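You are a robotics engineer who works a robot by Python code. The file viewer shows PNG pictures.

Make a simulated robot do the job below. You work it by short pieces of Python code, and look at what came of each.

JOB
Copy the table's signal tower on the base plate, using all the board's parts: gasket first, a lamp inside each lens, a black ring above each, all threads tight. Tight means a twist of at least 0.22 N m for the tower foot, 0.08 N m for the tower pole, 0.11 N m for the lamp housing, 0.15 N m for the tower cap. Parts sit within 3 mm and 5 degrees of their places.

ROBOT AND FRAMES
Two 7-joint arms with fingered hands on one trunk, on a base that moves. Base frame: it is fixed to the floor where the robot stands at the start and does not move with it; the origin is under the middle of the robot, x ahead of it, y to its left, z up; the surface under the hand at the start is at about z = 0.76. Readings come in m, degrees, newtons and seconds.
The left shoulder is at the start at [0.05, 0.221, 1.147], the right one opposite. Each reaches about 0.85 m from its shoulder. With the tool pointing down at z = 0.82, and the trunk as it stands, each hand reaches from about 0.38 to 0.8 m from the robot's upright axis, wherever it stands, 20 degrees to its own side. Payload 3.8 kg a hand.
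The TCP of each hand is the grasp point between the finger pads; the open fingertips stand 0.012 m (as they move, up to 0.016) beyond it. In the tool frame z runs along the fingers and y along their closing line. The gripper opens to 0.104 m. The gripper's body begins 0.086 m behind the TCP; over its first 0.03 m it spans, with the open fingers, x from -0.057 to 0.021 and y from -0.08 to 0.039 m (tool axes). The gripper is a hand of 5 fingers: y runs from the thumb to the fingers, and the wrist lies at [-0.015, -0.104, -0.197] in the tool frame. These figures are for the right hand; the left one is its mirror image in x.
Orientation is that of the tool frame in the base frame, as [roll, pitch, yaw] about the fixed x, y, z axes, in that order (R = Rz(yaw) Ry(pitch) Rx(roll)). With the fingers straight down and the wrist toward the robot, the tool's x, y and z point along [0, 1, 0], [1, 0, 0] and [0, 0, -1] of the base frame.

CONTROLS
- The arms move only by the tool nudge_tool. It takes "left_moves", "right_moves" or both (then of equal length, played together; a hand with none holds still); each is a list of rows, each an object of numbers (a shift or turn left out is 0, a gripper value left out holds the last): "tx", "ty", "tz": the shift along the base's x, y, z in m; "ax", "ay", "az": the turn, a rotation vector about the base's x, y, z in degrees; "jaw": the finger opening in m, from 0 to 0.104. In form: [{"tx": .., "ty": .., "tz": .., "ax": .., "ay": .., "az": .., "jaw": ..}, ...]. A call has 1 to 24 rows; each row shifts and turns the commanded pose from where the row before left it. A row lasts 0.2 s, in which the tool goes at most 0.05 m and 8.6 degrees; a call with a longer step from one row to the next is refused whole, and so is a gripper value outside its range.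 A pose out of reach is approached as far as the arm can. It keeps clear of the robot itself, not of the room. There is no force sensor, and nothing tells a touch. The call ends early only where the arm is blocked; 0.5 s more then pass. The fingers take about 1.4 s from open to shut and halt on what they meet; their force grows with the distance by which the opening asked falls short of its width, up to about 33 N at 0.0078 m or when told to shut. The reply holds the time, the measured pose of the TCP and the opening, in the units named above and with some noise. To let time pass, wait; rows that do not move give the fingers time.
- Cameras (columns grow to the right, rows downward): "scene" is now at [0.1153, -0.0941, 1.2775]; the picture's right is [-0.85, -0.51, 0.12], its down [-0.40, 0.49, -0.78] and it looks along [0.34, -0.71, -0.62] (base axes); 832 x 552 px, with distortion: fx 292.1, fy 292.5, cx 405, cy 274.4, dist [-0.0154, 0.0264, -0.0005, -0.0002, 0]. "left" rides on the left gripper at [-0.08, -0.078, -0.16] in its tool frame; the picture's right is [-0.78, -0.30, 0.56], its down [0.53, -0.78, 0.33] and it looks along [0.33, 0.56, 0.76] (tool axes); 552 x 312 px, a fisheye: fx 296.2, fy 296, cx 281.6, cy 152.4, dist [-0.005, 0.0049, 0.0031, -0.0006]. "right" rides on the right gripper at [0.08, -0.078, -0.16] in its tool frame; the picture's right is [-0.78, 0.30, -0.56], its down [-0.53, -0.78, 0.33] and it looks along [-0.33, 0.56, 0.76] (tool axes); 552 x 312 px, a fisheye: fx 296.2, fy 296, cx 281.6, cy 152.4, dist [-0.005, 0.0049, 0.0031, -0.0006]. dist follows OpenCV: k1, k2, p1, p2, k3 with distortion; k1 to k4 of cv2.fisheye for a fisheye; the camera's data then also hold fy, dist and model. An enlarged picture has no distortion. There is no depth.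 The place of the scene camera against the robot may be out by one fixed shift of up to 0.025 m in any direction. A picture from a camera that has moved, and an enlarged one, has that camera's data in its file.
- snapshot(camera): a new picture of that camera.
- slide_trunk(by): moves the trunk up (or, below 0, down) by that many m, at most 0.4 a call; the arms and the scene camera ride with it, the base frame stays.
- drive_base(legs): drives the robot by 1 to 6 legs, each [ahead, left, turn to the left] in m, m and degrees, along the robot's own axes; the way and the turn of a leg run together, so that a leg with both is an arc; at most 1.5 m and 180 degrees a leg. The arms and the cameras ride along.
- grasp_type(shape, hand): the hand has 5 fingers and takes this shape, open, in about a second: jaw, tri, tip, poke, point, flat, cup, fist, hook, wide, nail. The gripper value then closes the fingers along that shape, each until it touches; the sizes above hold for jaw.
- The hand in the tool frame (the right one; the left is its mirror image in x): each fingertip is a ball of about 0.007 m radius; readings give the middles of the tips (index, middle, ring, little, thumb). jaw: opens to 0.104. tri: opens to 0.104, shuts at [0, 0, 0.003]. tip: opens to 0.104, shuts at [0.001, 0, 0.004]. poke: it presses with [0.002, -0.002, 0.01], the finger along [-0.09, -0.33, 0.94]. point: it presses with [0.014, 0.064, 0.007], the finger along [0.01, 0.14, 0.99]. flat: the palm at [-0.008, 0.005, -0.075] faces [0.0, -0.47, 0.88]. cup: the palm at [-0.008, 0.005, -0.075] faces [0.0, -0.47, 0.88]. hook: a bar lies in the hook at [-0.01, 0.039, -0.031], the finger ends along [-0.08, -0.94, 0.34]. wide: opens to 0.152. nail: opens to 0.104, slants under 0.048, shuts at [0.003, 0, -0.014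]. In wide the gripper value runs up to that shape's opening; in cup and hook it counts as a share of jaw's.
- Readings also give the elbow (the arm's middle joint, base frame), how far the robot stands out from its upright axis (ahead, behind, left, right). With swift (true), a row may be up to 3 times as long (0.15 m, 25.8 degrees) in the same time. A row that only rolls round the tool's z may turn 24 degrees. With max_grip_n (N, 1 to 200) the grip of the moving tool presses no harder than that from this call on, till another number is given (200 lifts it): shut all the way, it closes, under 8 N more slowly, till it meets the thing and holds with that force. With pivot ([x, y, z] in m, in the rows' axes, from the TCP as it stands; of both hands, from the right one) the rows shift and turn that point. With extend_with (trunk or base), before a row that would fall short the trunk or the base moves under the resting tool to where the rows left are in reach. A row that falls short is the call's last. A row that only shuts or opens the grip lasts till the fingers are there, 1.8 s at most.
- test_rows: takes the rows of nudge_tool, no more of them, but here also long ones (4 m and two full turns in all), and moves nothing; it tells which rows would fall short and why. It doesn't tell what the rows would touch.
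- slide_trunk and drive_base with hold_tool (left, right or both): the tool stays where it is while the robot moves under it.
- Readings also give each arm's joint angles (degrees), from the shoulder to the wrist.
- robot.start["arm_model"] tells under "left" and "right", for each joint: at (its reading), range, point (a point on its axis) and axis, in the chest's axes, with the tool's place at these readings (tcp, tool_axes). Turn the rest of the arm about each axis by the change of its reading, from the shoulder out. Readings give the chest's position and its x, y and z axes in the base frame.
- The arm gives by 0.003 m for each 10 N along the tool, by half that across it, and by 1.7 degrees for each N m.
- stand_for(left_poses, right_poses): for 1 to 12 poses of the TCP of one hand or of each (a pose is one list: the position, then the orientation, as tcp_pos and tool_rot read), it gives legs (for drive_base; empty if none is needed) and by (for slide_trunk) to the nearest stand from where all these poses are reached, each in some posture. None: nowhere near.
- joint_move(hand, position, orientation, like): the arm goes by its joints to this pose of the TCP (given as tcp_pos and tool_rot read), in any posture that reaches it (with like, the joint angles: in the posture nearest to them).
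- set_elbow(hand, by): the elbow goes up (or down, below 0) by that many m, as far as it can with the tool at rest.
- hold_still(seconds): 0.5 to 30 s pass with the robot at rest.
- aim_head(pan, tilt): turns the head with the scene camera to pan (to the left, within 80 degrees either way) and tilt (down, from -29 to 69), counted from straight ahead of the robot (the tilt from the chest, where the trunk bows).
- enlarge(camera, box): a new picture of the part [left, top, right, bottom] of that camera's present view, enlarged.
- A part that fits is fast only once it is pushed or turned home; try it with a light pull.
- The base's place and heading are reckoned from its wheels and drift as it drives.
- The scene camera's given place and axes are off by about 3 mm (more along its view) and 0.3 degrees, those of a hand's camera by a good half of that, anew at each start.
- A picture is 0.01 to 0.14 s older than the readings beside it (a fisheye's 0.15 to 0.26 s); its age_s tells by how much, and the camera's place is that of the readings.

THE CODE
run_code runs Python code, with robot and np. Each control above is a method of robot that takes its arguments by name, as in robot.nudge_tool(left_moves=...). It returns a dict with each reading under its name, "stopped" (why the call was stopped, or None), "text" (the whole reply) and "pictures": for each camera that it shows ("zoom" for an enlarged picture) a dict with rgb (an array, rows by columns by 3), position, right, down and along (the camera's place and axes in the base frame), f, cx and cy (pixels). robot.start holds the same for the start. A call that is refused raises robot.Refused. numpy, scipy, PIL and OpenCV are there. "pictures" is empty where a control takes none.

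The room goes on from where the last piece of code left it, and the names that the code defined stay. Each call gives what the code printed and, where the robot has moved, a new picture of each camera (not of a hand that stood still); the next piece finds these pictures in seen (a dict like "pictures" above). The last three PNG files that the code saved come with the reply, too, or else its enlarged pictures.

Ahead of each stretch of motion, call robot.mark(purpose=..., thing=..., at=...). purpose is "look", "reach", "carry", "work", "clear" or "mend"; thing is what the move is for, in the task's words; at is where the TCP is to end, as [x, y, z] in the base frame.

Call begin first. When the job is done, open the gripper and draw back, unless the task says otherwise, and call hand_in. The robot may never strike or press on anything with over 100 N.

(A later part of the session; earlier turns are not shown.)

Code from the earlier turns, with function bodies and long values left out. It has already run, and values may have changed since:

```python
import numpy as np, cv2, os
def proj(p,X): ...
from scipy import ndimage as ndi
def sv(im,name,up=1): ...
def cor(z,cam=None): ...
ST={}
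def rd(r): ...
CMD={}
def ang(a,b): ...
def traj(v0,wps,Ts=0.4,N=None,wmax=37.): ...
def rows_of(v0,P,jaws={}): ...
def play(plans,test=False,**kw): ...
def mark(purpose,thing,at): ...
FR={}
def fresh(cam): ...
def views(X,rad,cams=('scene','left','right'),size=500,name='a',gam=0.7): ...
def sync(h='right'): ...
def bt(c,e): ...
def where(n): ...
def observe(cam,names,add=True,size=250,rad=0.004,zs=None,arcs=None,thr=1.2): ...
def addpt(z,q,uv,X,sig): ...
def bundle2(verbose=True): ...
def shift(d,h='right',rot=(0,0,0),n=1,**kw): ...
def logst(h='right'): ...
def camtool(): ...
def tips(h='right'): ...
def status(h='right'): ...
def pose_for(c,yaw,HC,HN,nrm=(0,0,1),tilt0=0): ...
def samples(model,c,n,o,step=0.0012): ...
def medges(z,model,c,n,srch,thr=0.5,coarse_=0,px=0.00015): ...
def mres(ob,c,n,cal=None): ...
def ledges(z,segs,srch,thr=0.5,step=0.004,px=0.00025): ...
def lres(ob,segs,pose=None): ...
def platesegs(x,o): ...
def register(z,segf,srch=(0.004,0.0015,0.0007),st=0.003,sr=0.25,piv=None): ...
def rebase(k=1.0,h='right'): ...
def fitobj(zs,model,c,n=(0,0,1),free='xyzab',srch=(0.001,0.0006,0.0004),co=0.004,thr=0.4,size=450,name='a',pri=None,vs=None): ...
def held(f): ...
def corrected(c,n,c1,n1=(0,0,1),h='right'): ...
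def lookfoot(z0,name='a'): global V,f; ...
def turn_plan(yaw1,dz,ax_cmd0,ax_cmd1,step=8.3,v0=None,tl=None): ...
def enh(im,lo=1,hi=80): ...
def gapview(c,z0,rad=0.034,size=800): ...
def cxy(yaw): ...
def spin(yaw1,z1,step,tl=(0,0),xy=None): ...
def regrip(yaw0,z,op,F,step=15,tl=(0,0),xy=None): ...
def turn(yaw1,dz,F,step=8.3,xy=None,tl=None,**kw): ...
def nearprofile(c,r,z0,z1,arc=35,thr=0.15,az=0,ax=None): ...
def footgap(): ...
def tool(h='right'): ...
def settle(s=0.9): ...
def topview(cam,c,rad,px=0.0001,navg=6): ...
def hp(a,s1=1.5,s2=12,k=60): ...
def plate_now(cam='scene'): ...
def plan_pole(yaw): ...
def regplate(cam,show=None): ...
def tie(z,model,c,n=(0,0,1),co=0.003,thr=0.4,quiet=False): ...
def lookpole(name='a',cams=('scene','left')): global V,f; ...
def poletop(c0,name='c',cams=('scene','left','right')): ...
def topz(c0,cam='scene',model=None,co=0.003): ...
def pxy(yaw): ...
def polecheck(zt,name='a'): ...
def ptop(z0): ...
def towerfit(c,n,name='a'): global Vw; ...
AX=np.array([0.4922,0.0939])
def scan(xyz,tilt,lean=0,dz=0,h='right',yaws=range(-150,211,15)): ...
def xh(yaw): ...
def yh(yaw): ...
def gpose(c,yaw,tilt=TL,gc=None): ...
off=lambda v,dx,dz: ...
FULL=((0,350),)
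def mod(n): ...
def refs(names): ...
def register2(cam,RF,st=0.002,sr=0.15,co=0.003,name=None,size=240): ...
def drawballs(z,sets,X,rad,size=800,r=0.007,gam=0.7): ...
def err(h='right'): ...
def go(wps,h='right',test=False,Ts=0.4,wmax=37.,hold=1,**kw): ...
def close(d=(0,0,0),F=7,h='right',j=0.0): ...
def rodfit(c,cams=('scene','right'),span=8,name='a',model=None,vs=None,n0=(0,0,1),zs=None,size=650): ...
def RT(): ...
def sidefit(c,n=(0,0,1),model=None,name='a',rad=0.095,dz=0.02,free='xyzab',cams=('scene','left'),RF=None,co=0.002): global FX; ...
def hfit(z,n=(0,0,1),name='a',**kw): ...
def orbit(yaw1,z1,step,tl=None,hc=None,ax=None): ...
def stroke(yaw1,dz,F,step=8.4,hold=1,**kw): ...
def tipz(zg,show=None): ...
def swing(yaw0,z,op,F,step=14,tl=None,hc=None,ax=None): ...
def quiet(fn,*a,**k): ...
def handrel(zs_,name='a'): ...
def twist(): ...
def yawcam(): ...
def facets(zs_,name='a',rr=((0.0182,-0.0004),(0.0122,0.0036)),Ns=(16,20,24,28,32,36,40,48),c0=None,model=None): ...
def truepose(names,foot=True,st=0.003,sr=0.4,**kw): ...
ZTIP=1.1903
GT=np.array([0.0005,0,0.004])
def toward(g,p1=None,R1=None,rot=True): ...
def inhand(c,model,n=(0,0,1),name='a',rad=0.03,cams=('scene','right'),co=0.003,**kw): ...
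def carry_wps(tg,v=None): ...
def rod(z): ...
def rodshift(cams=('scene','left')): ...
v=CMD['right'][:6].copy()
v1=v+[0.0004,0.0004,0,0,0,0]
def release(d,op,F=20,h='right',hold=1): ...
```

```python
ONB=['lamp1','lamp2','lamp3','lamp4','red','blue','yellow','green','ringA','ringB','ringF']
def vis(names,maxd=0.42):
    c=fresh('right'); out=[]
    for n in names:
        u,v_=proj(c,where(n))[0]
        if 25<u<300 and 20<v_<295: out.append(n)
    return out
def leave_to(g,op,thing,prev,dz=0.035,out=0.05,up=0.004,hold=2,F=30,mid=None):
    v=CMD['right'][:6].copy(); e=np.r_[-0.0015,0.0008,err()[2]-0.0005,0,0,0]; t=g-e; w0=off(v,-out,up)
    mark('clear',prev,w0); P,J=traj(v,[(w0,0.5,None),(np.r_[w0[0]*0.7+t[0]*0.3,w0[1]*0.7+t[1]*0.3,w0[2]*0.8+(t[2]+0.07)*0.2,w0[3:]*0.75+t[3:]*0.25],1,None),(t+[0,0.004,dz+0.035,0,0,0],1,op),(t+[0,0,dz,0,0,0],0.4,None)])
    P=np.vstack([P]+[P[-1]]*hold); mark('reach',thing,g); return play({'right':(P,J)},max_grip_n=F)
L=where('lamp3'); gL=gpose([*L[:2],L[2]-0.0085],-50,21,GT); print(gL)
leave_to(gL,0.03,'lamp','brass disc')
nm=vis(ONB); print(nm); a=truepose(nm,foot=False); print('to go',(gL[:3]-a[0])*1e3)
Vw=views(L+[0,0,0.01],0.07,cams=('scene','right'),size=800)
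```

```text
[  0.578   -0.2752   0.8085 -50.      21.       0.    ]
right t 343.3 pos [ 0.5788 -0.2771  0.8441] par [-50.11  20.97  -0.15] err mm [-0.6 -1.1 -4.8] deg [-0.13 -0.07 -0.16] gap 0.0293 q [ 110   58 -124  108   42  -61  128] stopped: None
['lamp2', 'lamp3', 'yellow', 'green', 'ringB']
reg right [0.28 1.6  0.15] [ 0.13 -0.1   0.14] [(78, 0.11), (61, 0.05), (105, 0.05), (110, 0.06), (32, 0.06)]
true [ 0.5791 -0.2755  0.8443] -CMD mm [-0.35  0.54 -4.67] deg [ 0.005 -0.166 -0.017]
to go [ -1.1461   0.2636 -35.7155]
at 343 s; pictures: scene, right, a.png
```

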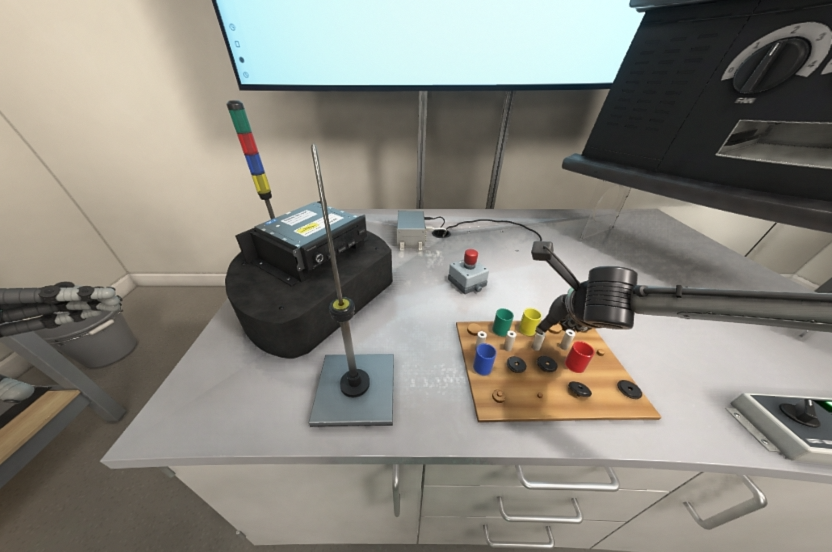

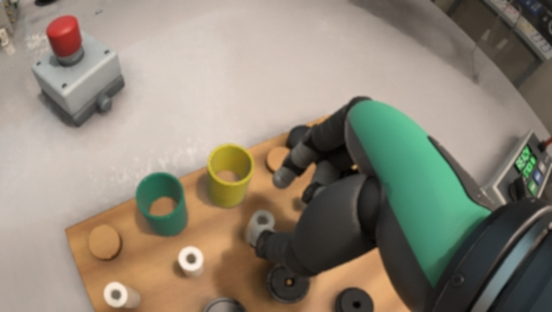

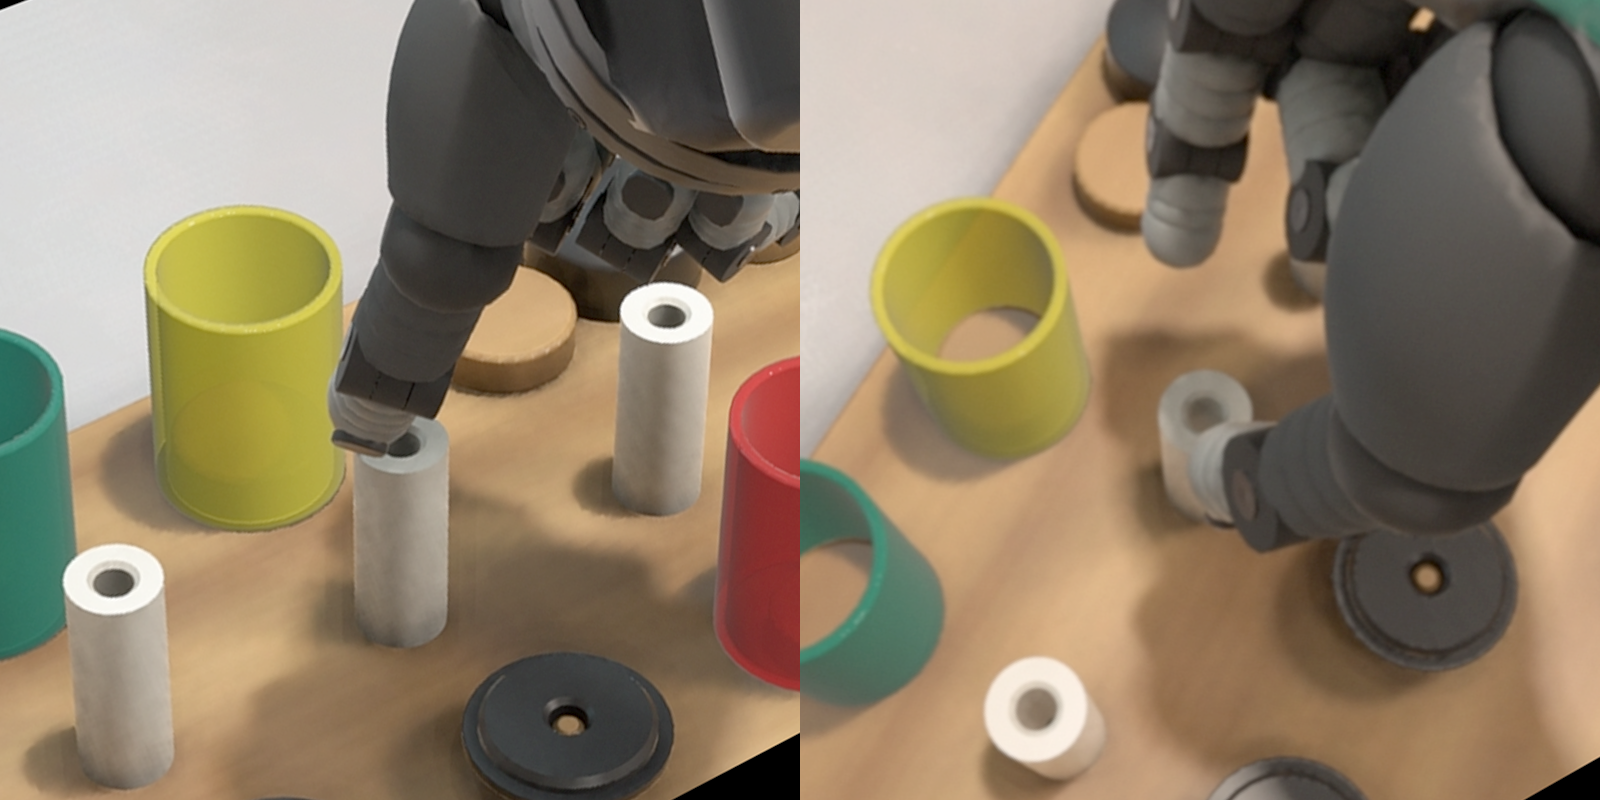

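```python
GT=np.array([0.0003,-0.0007,0.004]); gL=gpose([*L[:2],L[2]-0.0085],-50,21,GT)
t=toward(gL,*a)
go([(t,0.25,None)],hold=0)
close(F=4)
ML2=[('c',0,0.0085,FULL),('c',0,0.0045,FULL),('s',0.0085,-0.04,-0.003)]
f,HC,HN=inhand(L,ML2,rad=0.045,name='b')
mark('carry','lamp',[*AX,1.012])
v=CMD['right'][:6].copy(); go([(v+[0,0,0.012,0,0,0],0.15,None),(v+[0,0,0.06,0,0,0],0.5,None)],hold=2)
p,R=tool(); f,HC,HN=inhand(p+R@HC,ML2,R@HN,rad=0.045); print(ST['right_fingertips'])
```

```text
right t 344.8 pos [ 0.5769 -0.2763  0.8081] par [-50.11  20.91  -0.18] err mm [-2.  -0.1 -5.2] deg [-0.18 -0.16 -0.18] gap 0.0293 q [ 105   56 -124  105   37  -58  132] stopped: None
right t 346.3 pos [ 0.5768 -0.2761  0.8081] par [-50.1   20.91  -0.17] err mm [-2.1  0.  -5.2] deg [-0.18 -0.15 -0.17] gap 0.0123 q [ 105   56 -124  105   37  -58  132] stopped: None
[[-0.0001  0.0138  0.004 ]
 [-0.0077 -0.003  -0.0514]
 [-0.0007 -0.0133  0.0029]] [0.8043 0.8533 0.8051]
fit [ 0.58   -0.2746  0.8162] lean deg [ 2.53 -1.37] scene n79 r0.06 d[ 0.  0. -0.] | right n121 r0.04 d[-0.2 -0.5  0.2]
in hand [ 5.74  1.12 -6.65] [ 0.3736  0.0494 -0.9263]
right t 348.3 pos [ 0.5786 -0.276   0.8678] par [-50.12  20.95  -0.05] err mm [-0.3  0.2 -5.5] deg [-0.06 -0.11 -0.14] gap 0.012 q [ 110   60 -121  109   44  -63  125] stopped: None
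fit [ 0.5828 -0.2752  0.8735] lean deg [ 2.01 -1.18] scene n63 r0.12 d[ 0.  0. -0.] | right n118 r0.05 d[-0.3 -0.2  0. ]
in hand [ 5.11  2.02 -4.21] [ 0.37    0.0391 -0.9282]
[[0.0002, 0.0131, 0.0041], [-0.0081, -0.0029, -0.0554], [-0.0248, -0.0062, -0.0623], [-0.0359, -0.007, -0.0678], [0.0007, -0.0144, 0.003]]
at 348 s; pictures: scene, right, b.png, a.png
```

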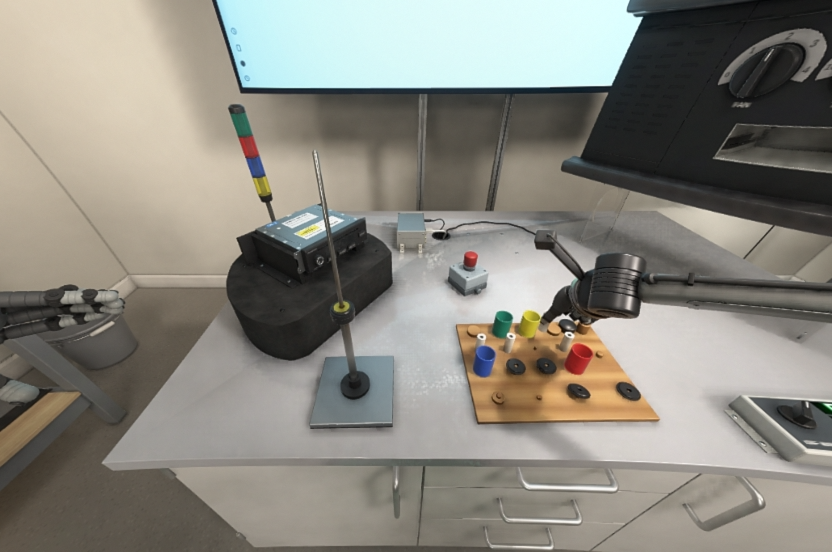

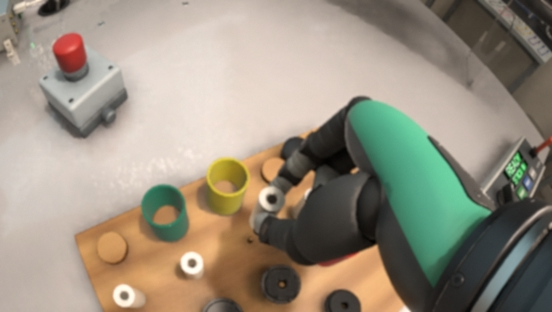

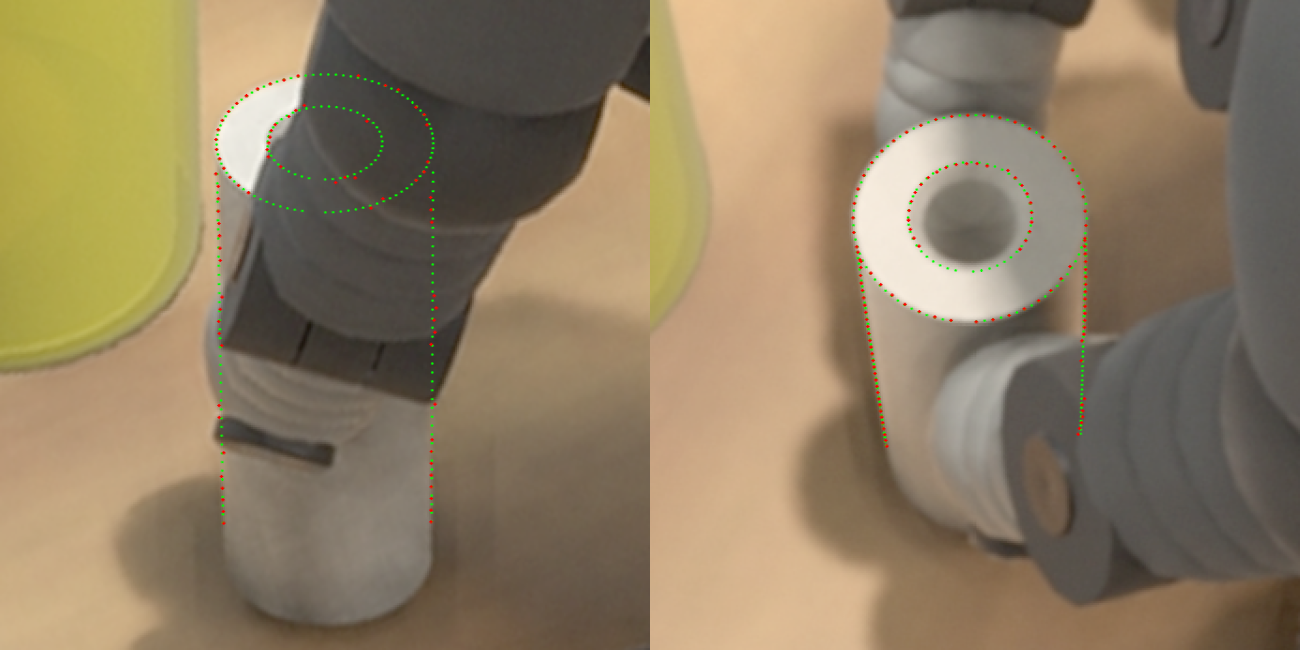

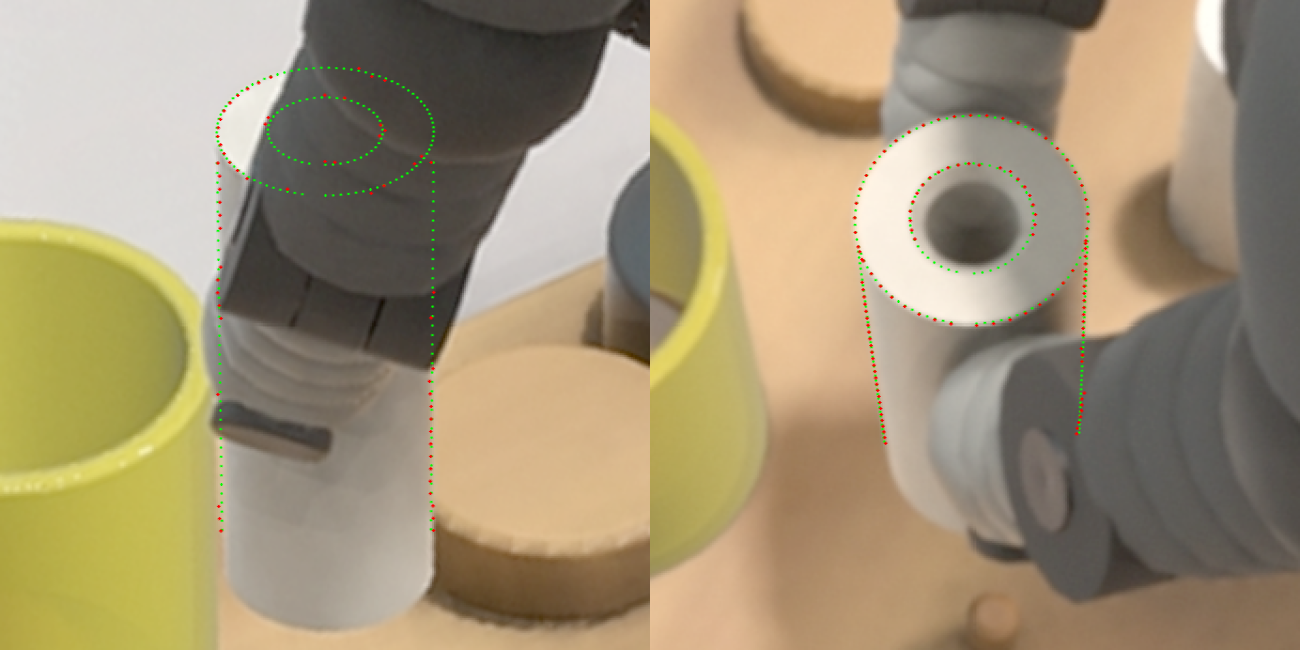

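```python
HC=np.array([0.0045,0.001,-0.0045]); HN=np.array([0.37,0.025,-0.9287])
def carry_wps(tg):
    v=CMD['right'][:6].copy(); e=np.r_[-0.0008,0.0008,err()[2]+0.001,0,0,0]; tg=tg-e
    w1=np.r_[v[0],v[1]+0.03,v[2]+0.05,v[3]+0.12*(tg[3]-v[3]),tg[4:]]; w2=np.r_[tg[0],tg[1]-0.08,tg[2]+0.01,tg[3]-0.12*(tg[3]-v[3]),tg[4:]]
    return [(w1,0.8,None),(w2,0.9,None),(tg+[0,0,0.007,0,0,0],0.6,None),(tg,0.15,None)]
YT=50
tg=pose_for(rod(ZTIP+0.043+0.013),YT,HC,HN,tilt0=21); print(tg)
wps=carry_wps(tg); go(wps+[(tg+[0,0,-0.24,0,0,0],1,None)],test=True)
```

```text
[ 0.4945  0.0916  1.2404 50.     21.7155 -1.542 ]
27 rows: every row is in reach
right fingertips at the last pose, as now bent (base frame): [[0.38, -0.593, 0.992], [0.398, -0.623, 1.043], [0.412, -0.634, 1.043], [0.423, -0.641, 1.045], [0.367, -0.617, 0.992]]
at 348 s; pictures: scene
```

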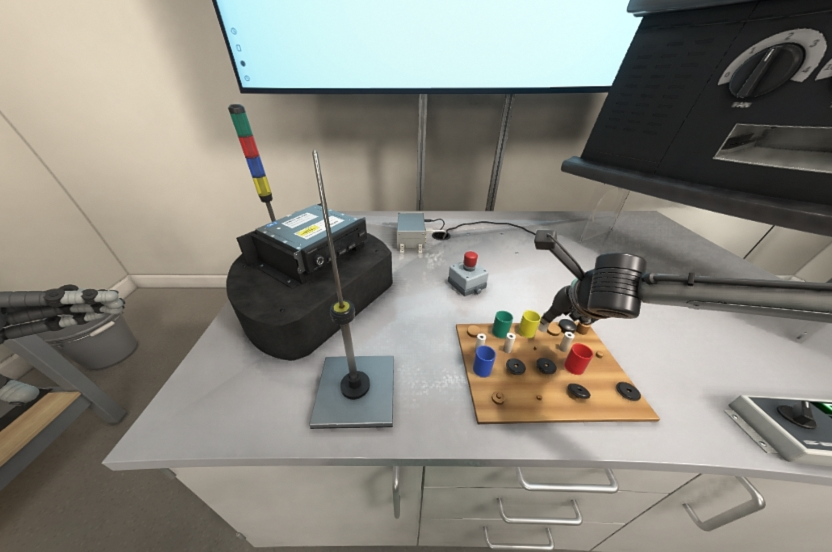

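```python
MTop=[('s',0.003,-0.05,-0.004),('c',0,0.00125,((-90,90),))]
def topfit(c,n,models,rad=0.06,dz=-0.035,name='a',co=0.004,ref=None,refc=None,free='xyzab',pri=None):
    zt=[]; c=np.array(c,float)
    for k in ('scene','left'):
        fx=quiet(register2,k,RT(),st=0.0005 if k=='scene' else 0.0015,sr=0.05 if k=='scene' else 0.1)
        z=fx(views(c+[0,0,dz],rad,cams=(k,),name=None)[k]); rc=rod(ZTIP) if refc is None else refc
        y=quiet(tie,z,ref or [('s',0.003,-0.035,-0.004)],rc,co=0.002)(z); d=z['position']-y['position']; d[2]=0
        e1=np.cross(rc-z['position'],[0,0,1.]); e1/=np.linalg.norm(e1); zt.append(dict(z,position=z['position']-e1*(d@e1))); print(k,'ref aside',round(d@e1*1e3,2),end='; ')
    return fitobj(zt,models,c,n,co=co,size=750,vs=dict(scene=0.0001,left=0.0001),name=name,free=free,pri=pri)
MLs=([('s',0.0085,-0.041,-0.018),('c',-0.043,0.0085,((-70,70),)),('s',0.0085,-0.016,-0.002,(1,))],[('s',0.0085,-0.041,-0.018),('c',-0.043,0.0085,((100,260),)),('c',0,0.0085,((-60,60),))])
go(wps,hold=2,Ts=0.5)
p,R=tool(); f=topfit(p+R@HC,R@HN,MLs); bot=f['c']-0.043*f['n']; print('bottom off rod',(bot-rod(bot[2]))*1e3,bot[2]-ZTIP)
Vw=views([*AX,1.215],0.045,size=650,name='b')
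```

```text
right t 352.8 pos [0.4962 0.0916 1.2392] par [50.1  21.66 -1.76] err mm [ 0.9  0.8 -5.7] deg [ 0.12 -0.17  0.03] gap 0.012 q [126  18 -84  69 124 -70  15] stopped: None
scene ref aside 0.08; left ref aside 0.59; fit [0.494  0.094  1.2453] lean deg [-2.07  0.5 ] scene n62 r0.07 d[-0.  -0.  -0.1] | left n42 r0.09 d[0.  0.  0.1]
bottom off rod [ 2.4353 -0.2694  0.    ] 0.012026772275510078
at 353 s; pictures: scene, right, a.png, b.png
```

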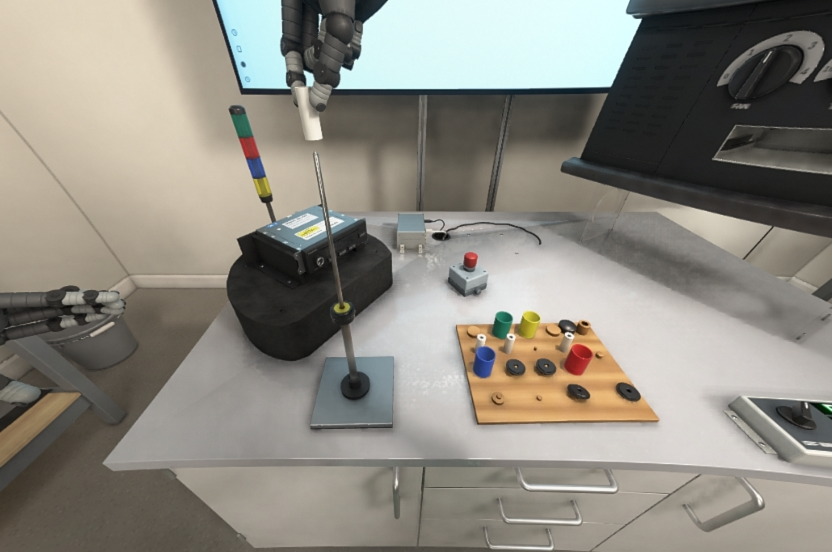

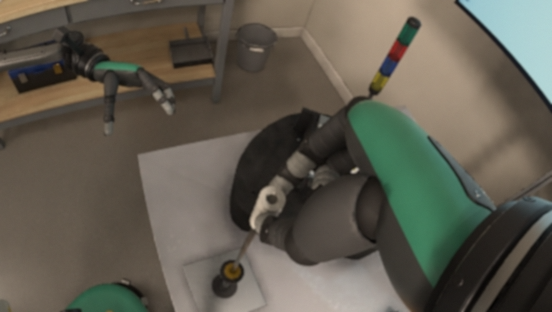

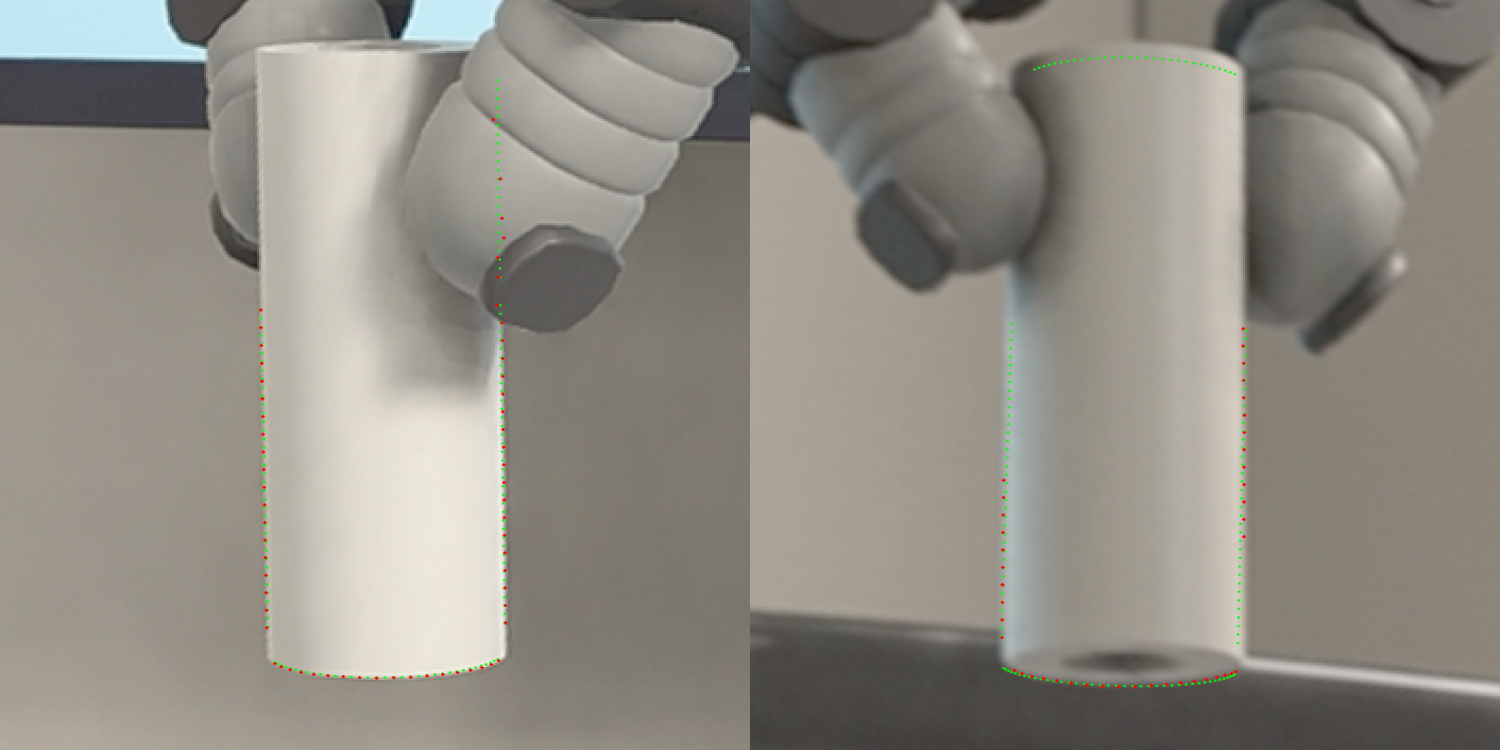

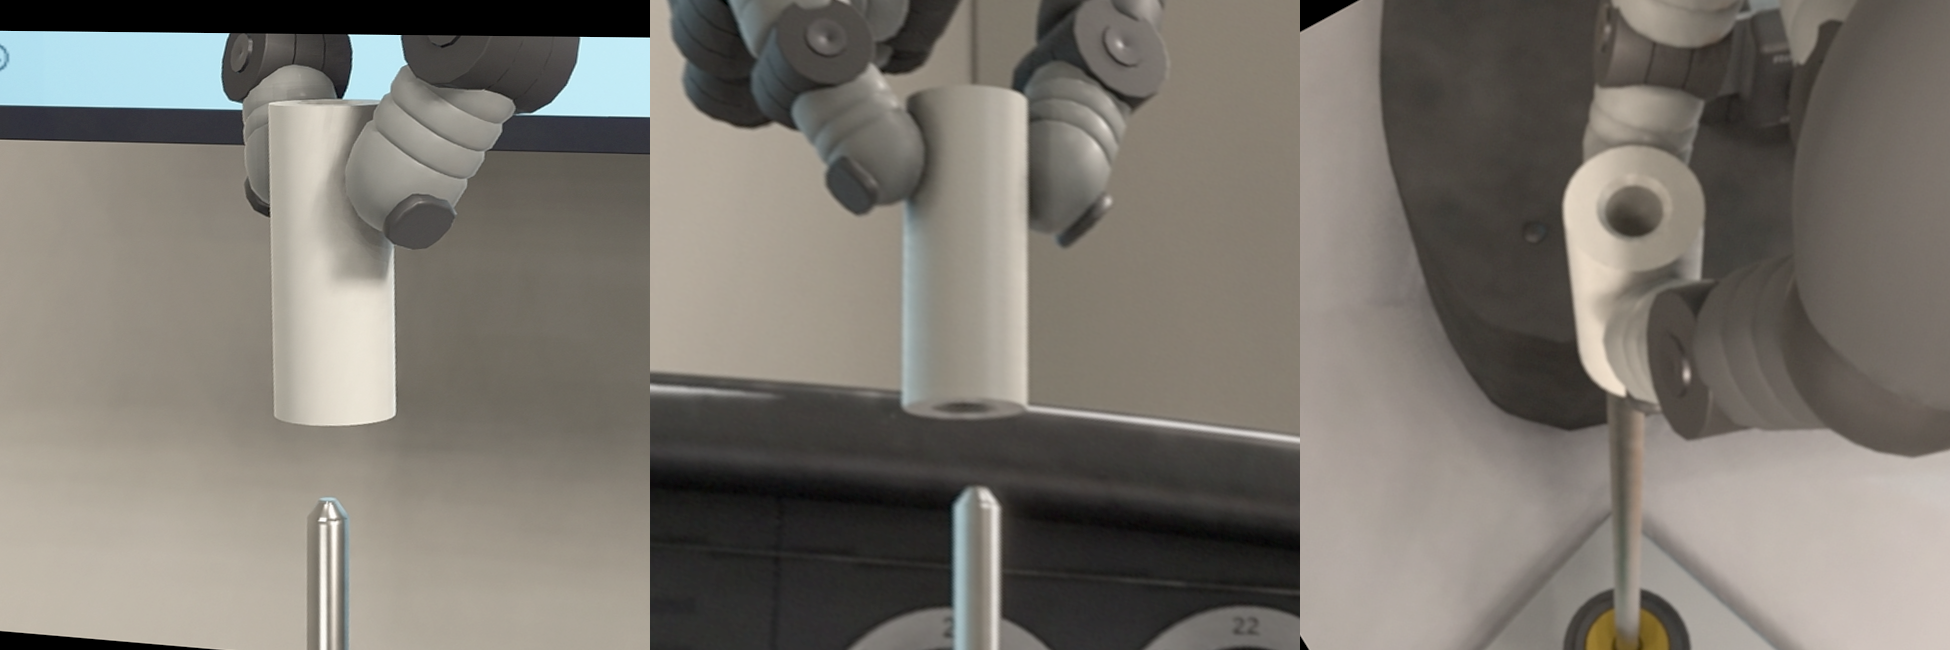

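```python
def lines2(z,c,r,z0,z1,sr=0.005,sa=4.0,px=0.0001,ex=()):
    """offset and lean, across the view, of an upright cylinder of radius r between heights z0 and z1 near the axis point c"""
    zc=cor(z); o=zc['position']; c=np.array(c,float); e1=np.cross(c-o,[0,0,1.]); e1/=np.linalg.norm(e1)
    us=np.arange(-r-sr-0.004,r+sr+0.004,px); zz=np.arange(z0,z1,0.0002); zm=(z0+z1)/2
    P=np.r_[c[:2],0]+us[None,:,None]*e1+zz[:,None,None]*np.array([0,0,1.]); uv=proj(zc,P.reshape(-1,3)).astype(np.float32)
    im=cv2.remap(z['rgb'],uv[:,0].reshape(len(zz),-1),uv[:,1].reshape(len(zz),-1),cv2.INTER_CUBIC); I=np.sqrt(im.astype(np.float32)+4)
    sg=max(1.2,0.7*np.linalg.norm(c-o)/z['f']/px); G=np.linalg.norm(ndi.gaussian_filter(I,(6,sg,0),order=(0,1,0)),axis=2); G=G/(G+np.percentile(G,90))
    D=np.linalg.norm((c-o)[:2]); rr=r/np.sqrt(1-(r/D)**2); rows=np.arange(0,len(zz),4)
    def sc(u,a,w):
        s=0
        for sd in (-1,1): s=s+ndi.map_coordinates(G,np.broadcast_arrays(rows[:,None],(np.atleast_1d(u)[None]+a*(zz[rows,None]-zm)+sd*w-us[0])/px),order=1).mean(0)
        return s
    U=np.arange(-sr,sr,0.00005); best=(-1,)
    for a in (np.tan(np.radians(np.arange(-sa,sa+.01,0.15))) if sa else [0.]):
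        for w in rr+np.array([-1.5e-4,0,1.5e-4]):
            s=sc(U,a,w); i=np.argmax(s)
            if s[i]>best[0]: best=(s[i],U[i],a,w)
    _,u,a,w=best; im=im.copy()
    for sd in (-1,1):
        for i in rows[::3]: cv2.circle(im,(int(round((u+a*(zz[i]-zm)+sd*w-us[0])/px)),int(i)),1,(0,255,0),-1)
    return dict(u=u,a=a,zm=zm,e1=e1,im=cv2.resize(im[::-1],None,fx=1,fy=2),s=best[0])
def stackim(L_,name):
    Hh=max(i.shape[0] for i in L_); sv(np.hstack([np.pad(i,((0,Hh-i.shape[0]),(0,6),(0,0))) for i in L_]),name)
def sidealign(r,z0,z1,zb,ref=None,sa=4.0,name='a',sr=0.005):
    """lean of the held cylinder and the offset of its axis at height zb from the reference (the rod's top by default)"""
    rr,r0,r1=ref or (0.003,ZTIP-0.03,ZTIP-0.004); E=[];O=[];A=[];IM=[]
    for k in ('scene','left'):
        lo,hi=min(z0,r0),max(z1,r1); z=views([*AX,(lo+hi)/2],(hi-lo)/2+0.02,cams=(k,),name=None)[k]; c=rod((z0+z1)/2)
        a=lines2(z,c,r,z0,z1,sa=sa,sr=sr); b=lines2(z,c,rr,r0,r1,sa=0,sr=0.003); E.append(a['e1'][:2]); O.append(a['u']+a['a']*(zb-a['zm'])-b['u']); A.append(a['a']); IM+=[a['im'],b['im']]
        print(k,'off mm',round(O[-1]*1e3,2),'lean',round(np.degrees(a['a']),2),'ref',round(b['u']*1e3,2),'score',round(a['s'],2),round(b['s'],2))
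    d=np.linalg.solve(E,O); n=np.r_[np.linalg.solve(E,A),1]; print('offset mm',(d*1e3).round(2),'lean deg',np.degrees(n[:2]).round(2))
    if name: stackim(IM,name)
    return rod(zb)+np.r_[d,0],n/np.linalg.norm(n)
zb=bot[2]; cb,nb=sidealign(0.0085,zb+0.002,zb+0.04,zb)
```

```text
scene off mm 1.11 lean -0.85 ref -0.05 score 1.53 0.92
left off mm -1.8 lean 0.95 ref 0.95 score 1.32 1.24
offset mm [ 2.24 -0.51] lean deg [-1.3   0.51]
at 353 s; pictures: a.png
```

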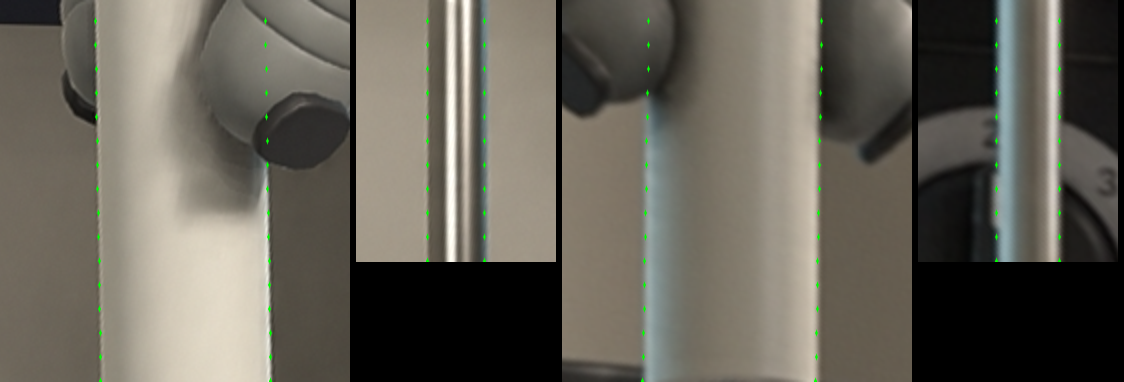

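```python
nb=np.array([-0.018,0.009,1.0]); t=corrected(cb,nb,rod(zb)); print(t-CMD['right'][:6]); zlamp=zb
D=lambda dz:t+[0,0,dz,0,0,0]
go([(D(-0.005),0.08,None),(D(-0.022),0.1,None),(D(-0.075),0.22,None)],hold=2)
rodshift(); cb2,nb2=sidealign(0.0085,zb-0.075+0.002,zb-0.075+0.022,zb-0.075,ref=(0.003,zb-0.075-0.03,zb-0.075-0.005))
Vw=views([*AX,zb-0.05],0.05,size=650,name='b'); print(ST['right_fingertips'])
```

```text
[-0.0016  0.0002 -0.     -0.1102  1.1211  0.2906]
right t 356.1 pos [0.4927 0.0899 1.1637] par [49.83 22.95 -1.3 ] err mm [-1.  -1.  -6.2] deg [ 0.11  0.06 -0.08] gap 0.012 q [120  24 -87  81 121 -62  16] stopped: None
rod top aside mm {'scene': 0.07, 'left': 0.72}
scene off mm 0.32 lean -0.1 ref 0.3 score 1.54 1.72
left off mm 1.12 lean -0.1 ref 0.65 score 1.86 1.15
offset mm [-0.95 -0.61] lean deg [0.05 0.12]
[[0.0002, 0.0131, 0.0041], [-0.0081, -0.0029, -0.0554], [-0.0248, -0.0062, -0.0623], [-0.0359, -0.007, -0.0678], [0.0, -0.0134, 0.0033]]
at 356 s; pictures: scene, right, a.png, b.png
```

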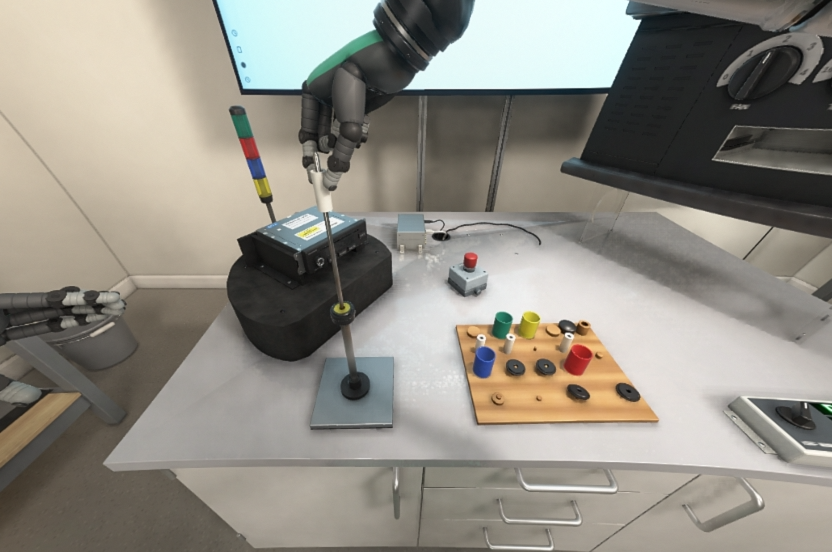

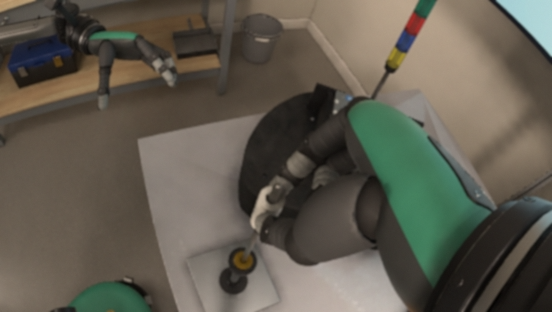

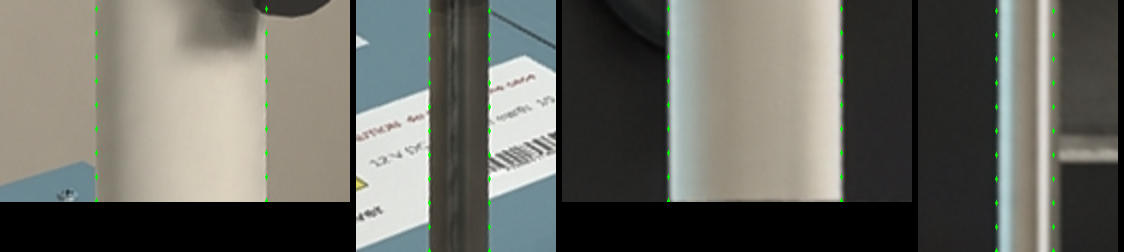

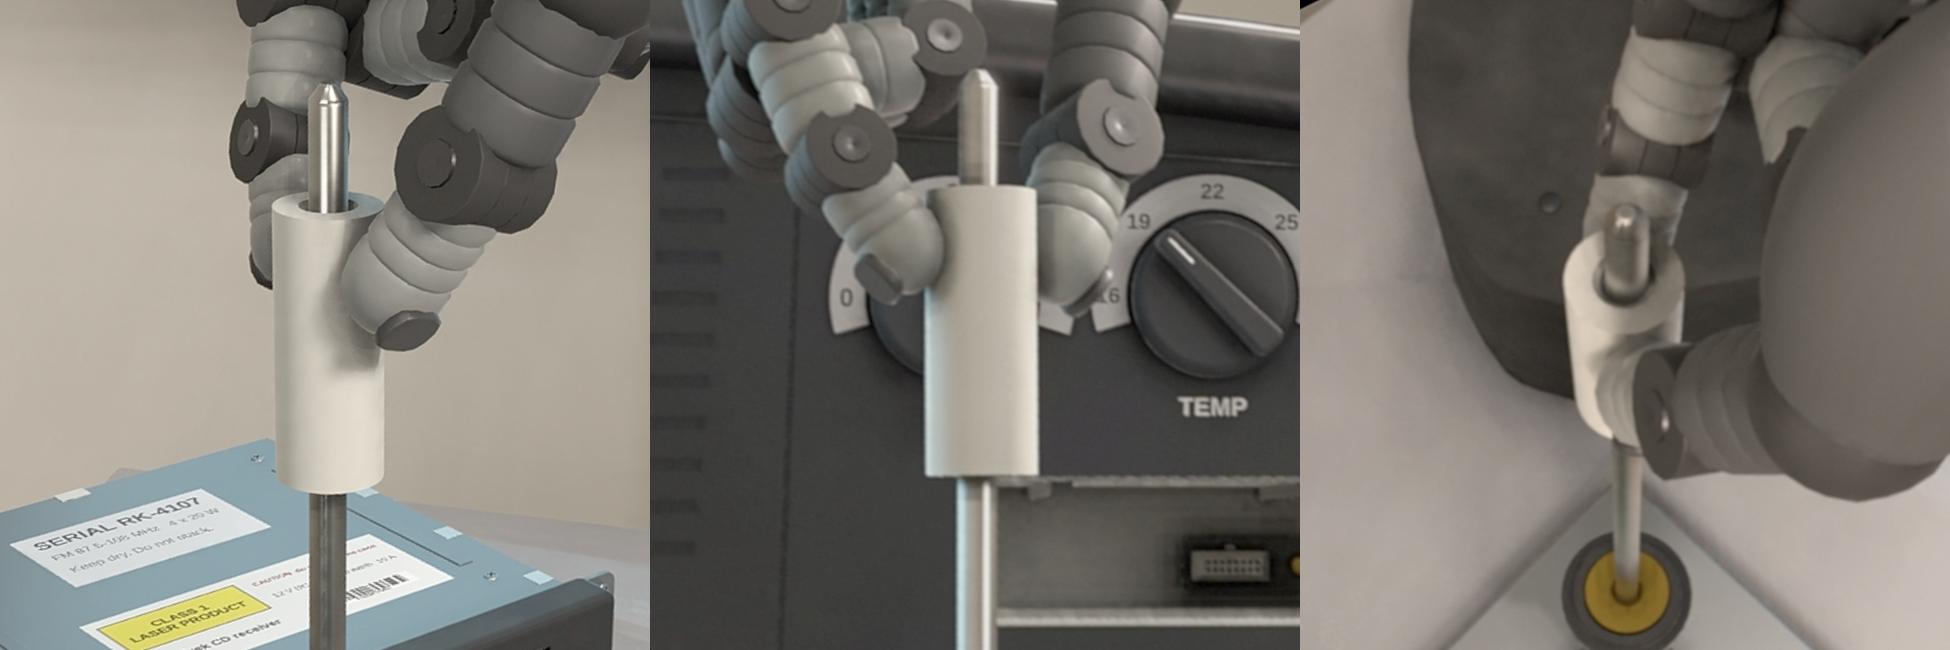

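```python
t=CMD['right'][:6]+[0.0005,0.0003,0,0,0,0]
go([(D(-0.02),0.3,None),(D(-0.138),0.42,None),(D(-0.152),0.1,None)],hold=2)
rodshift(); Vw=views([*AX,0.995],0.04,size=650,name='b',cams=('scene','left')); print(ST['right_fingertips'])
```

```text
right t 359.4 pos [0.4936 0.0907 1.0131] par [49.91 22.88 -1.35] err mm [-0.6 -0.5 -4.7] deg [ 0.1  -0.02 -0.02] gap 0.0102 q [110  28 -97  92 112 -46  17] stopped: None
rod top aside mm {'scene': -0.23, 'left': 0.1}
[[0.0001, 0.014, 0.0034], [-0.0092, -0.0024, -0.0533], [-0.0246, -0.0065, -0.0611], [-0.0375, -0.0072, -0.0669], [0.0019, -0.0132, 0.0031]]
at 359 s; pictures: scene, right, b.png
```

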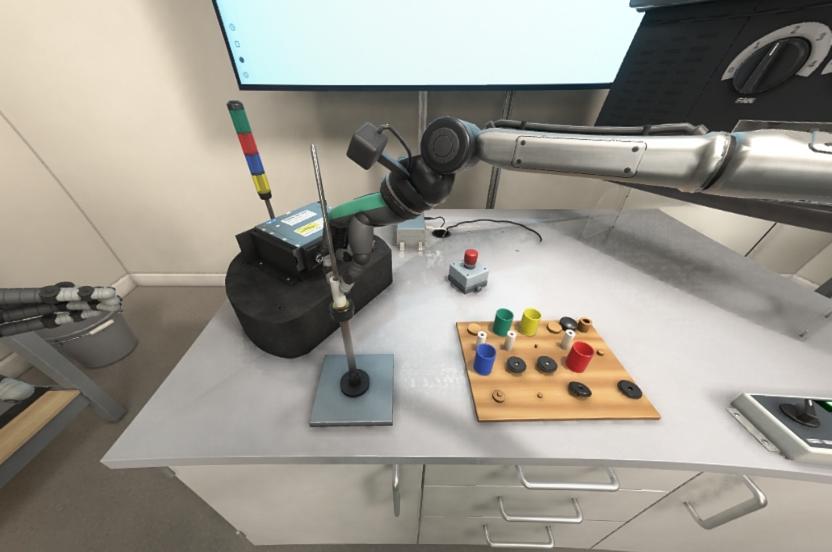

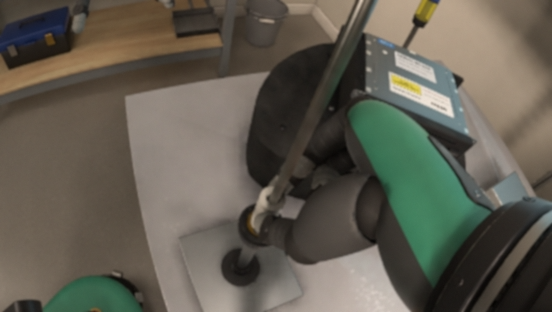

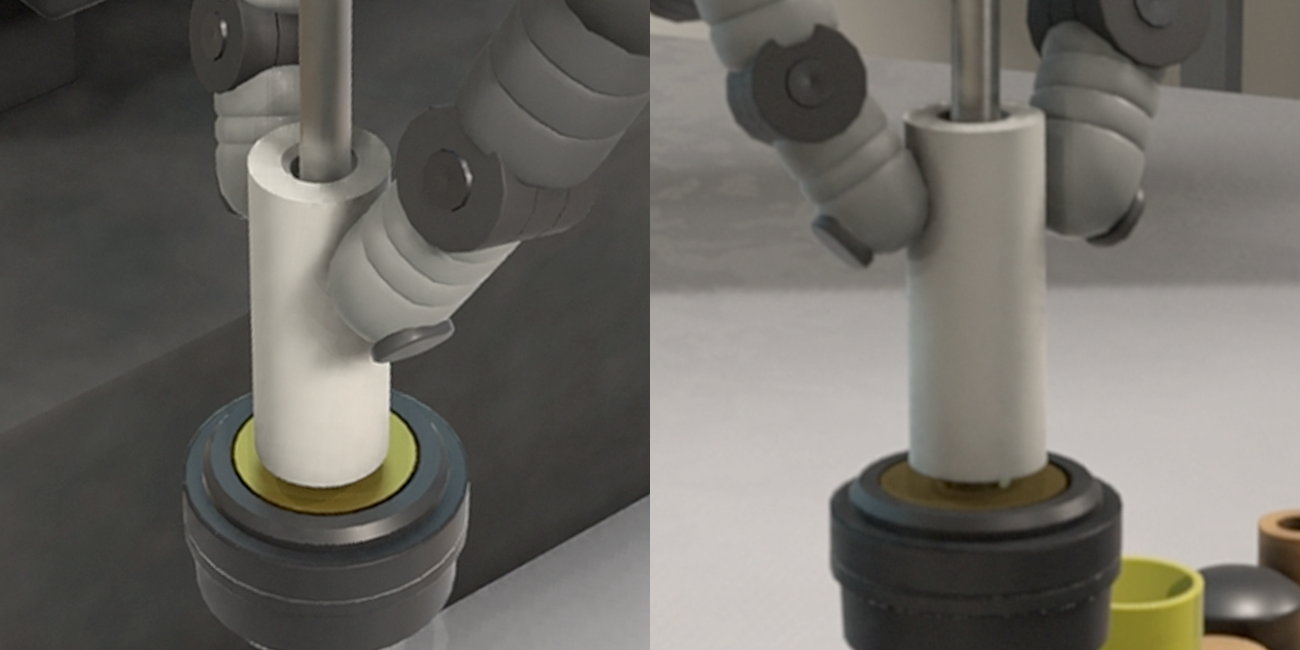

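```python
release((0,0,-0.0022),0.032,F=8,hold=0); ONB.remove('lamp3')
Vw=views([*AX,0.995],0.04,size=650,name='b',cams=('scene','left'))
L=where('yellow'); gL=gpose([*L[:2],L[2]-0.010],8,21,GT); print(gL)
leave_to(gL,0.05,'yellow lens','lamp')
nm=vis(ONB); print(nm); a=truepose(nm,foot=False); print('to go',(gL[:3]-a[0])*1e3)
Vw=views(L+[0,0,0.01],0.07,cams=('scene','right'),size=800)
```

```text
right t 361.8 pos [0.4939 0.0908 1.0116] par [49.87 22.95 -1.38] err mm [-0.3 -0.5 -4.1] deg [ 0.16  0.01 -0.06] gap 0.03 q [110  28 -97  92 112 -46  17] stopped: None
[ 0.6305 -0.2746  0.8132  8.     21.      0.    ]
right t 365.6 pos [ 0.6315 -0.2747  0.8489] par [ 7.87 20.89  0.04] err mm [-0.5  0.7 -3.9] deg [-0.11  0.02 -0.11] gap 0.0478 q [  94   56 -103   76  109  -33    7] stopped: None
['lamp1', 'lamp2', 'blue', 'yellow', 'green']
reg right [-1.08 -0.19 -0.34] [-0.14  0.04  0.04] [(78, 0.13), (78, 0.1), (112, 0.05), (94, 0.05), (110, 0.05)]
true [ 0.6304 -0.2749  0.8485] -CMD mm [-1.54  0.47 -4.26] deg [-0.254  0.062 -0.072]
to go [  0.0425   0.3335 -35.3716]
at 366 s; pictures: scene, right, b.png, a.png
```

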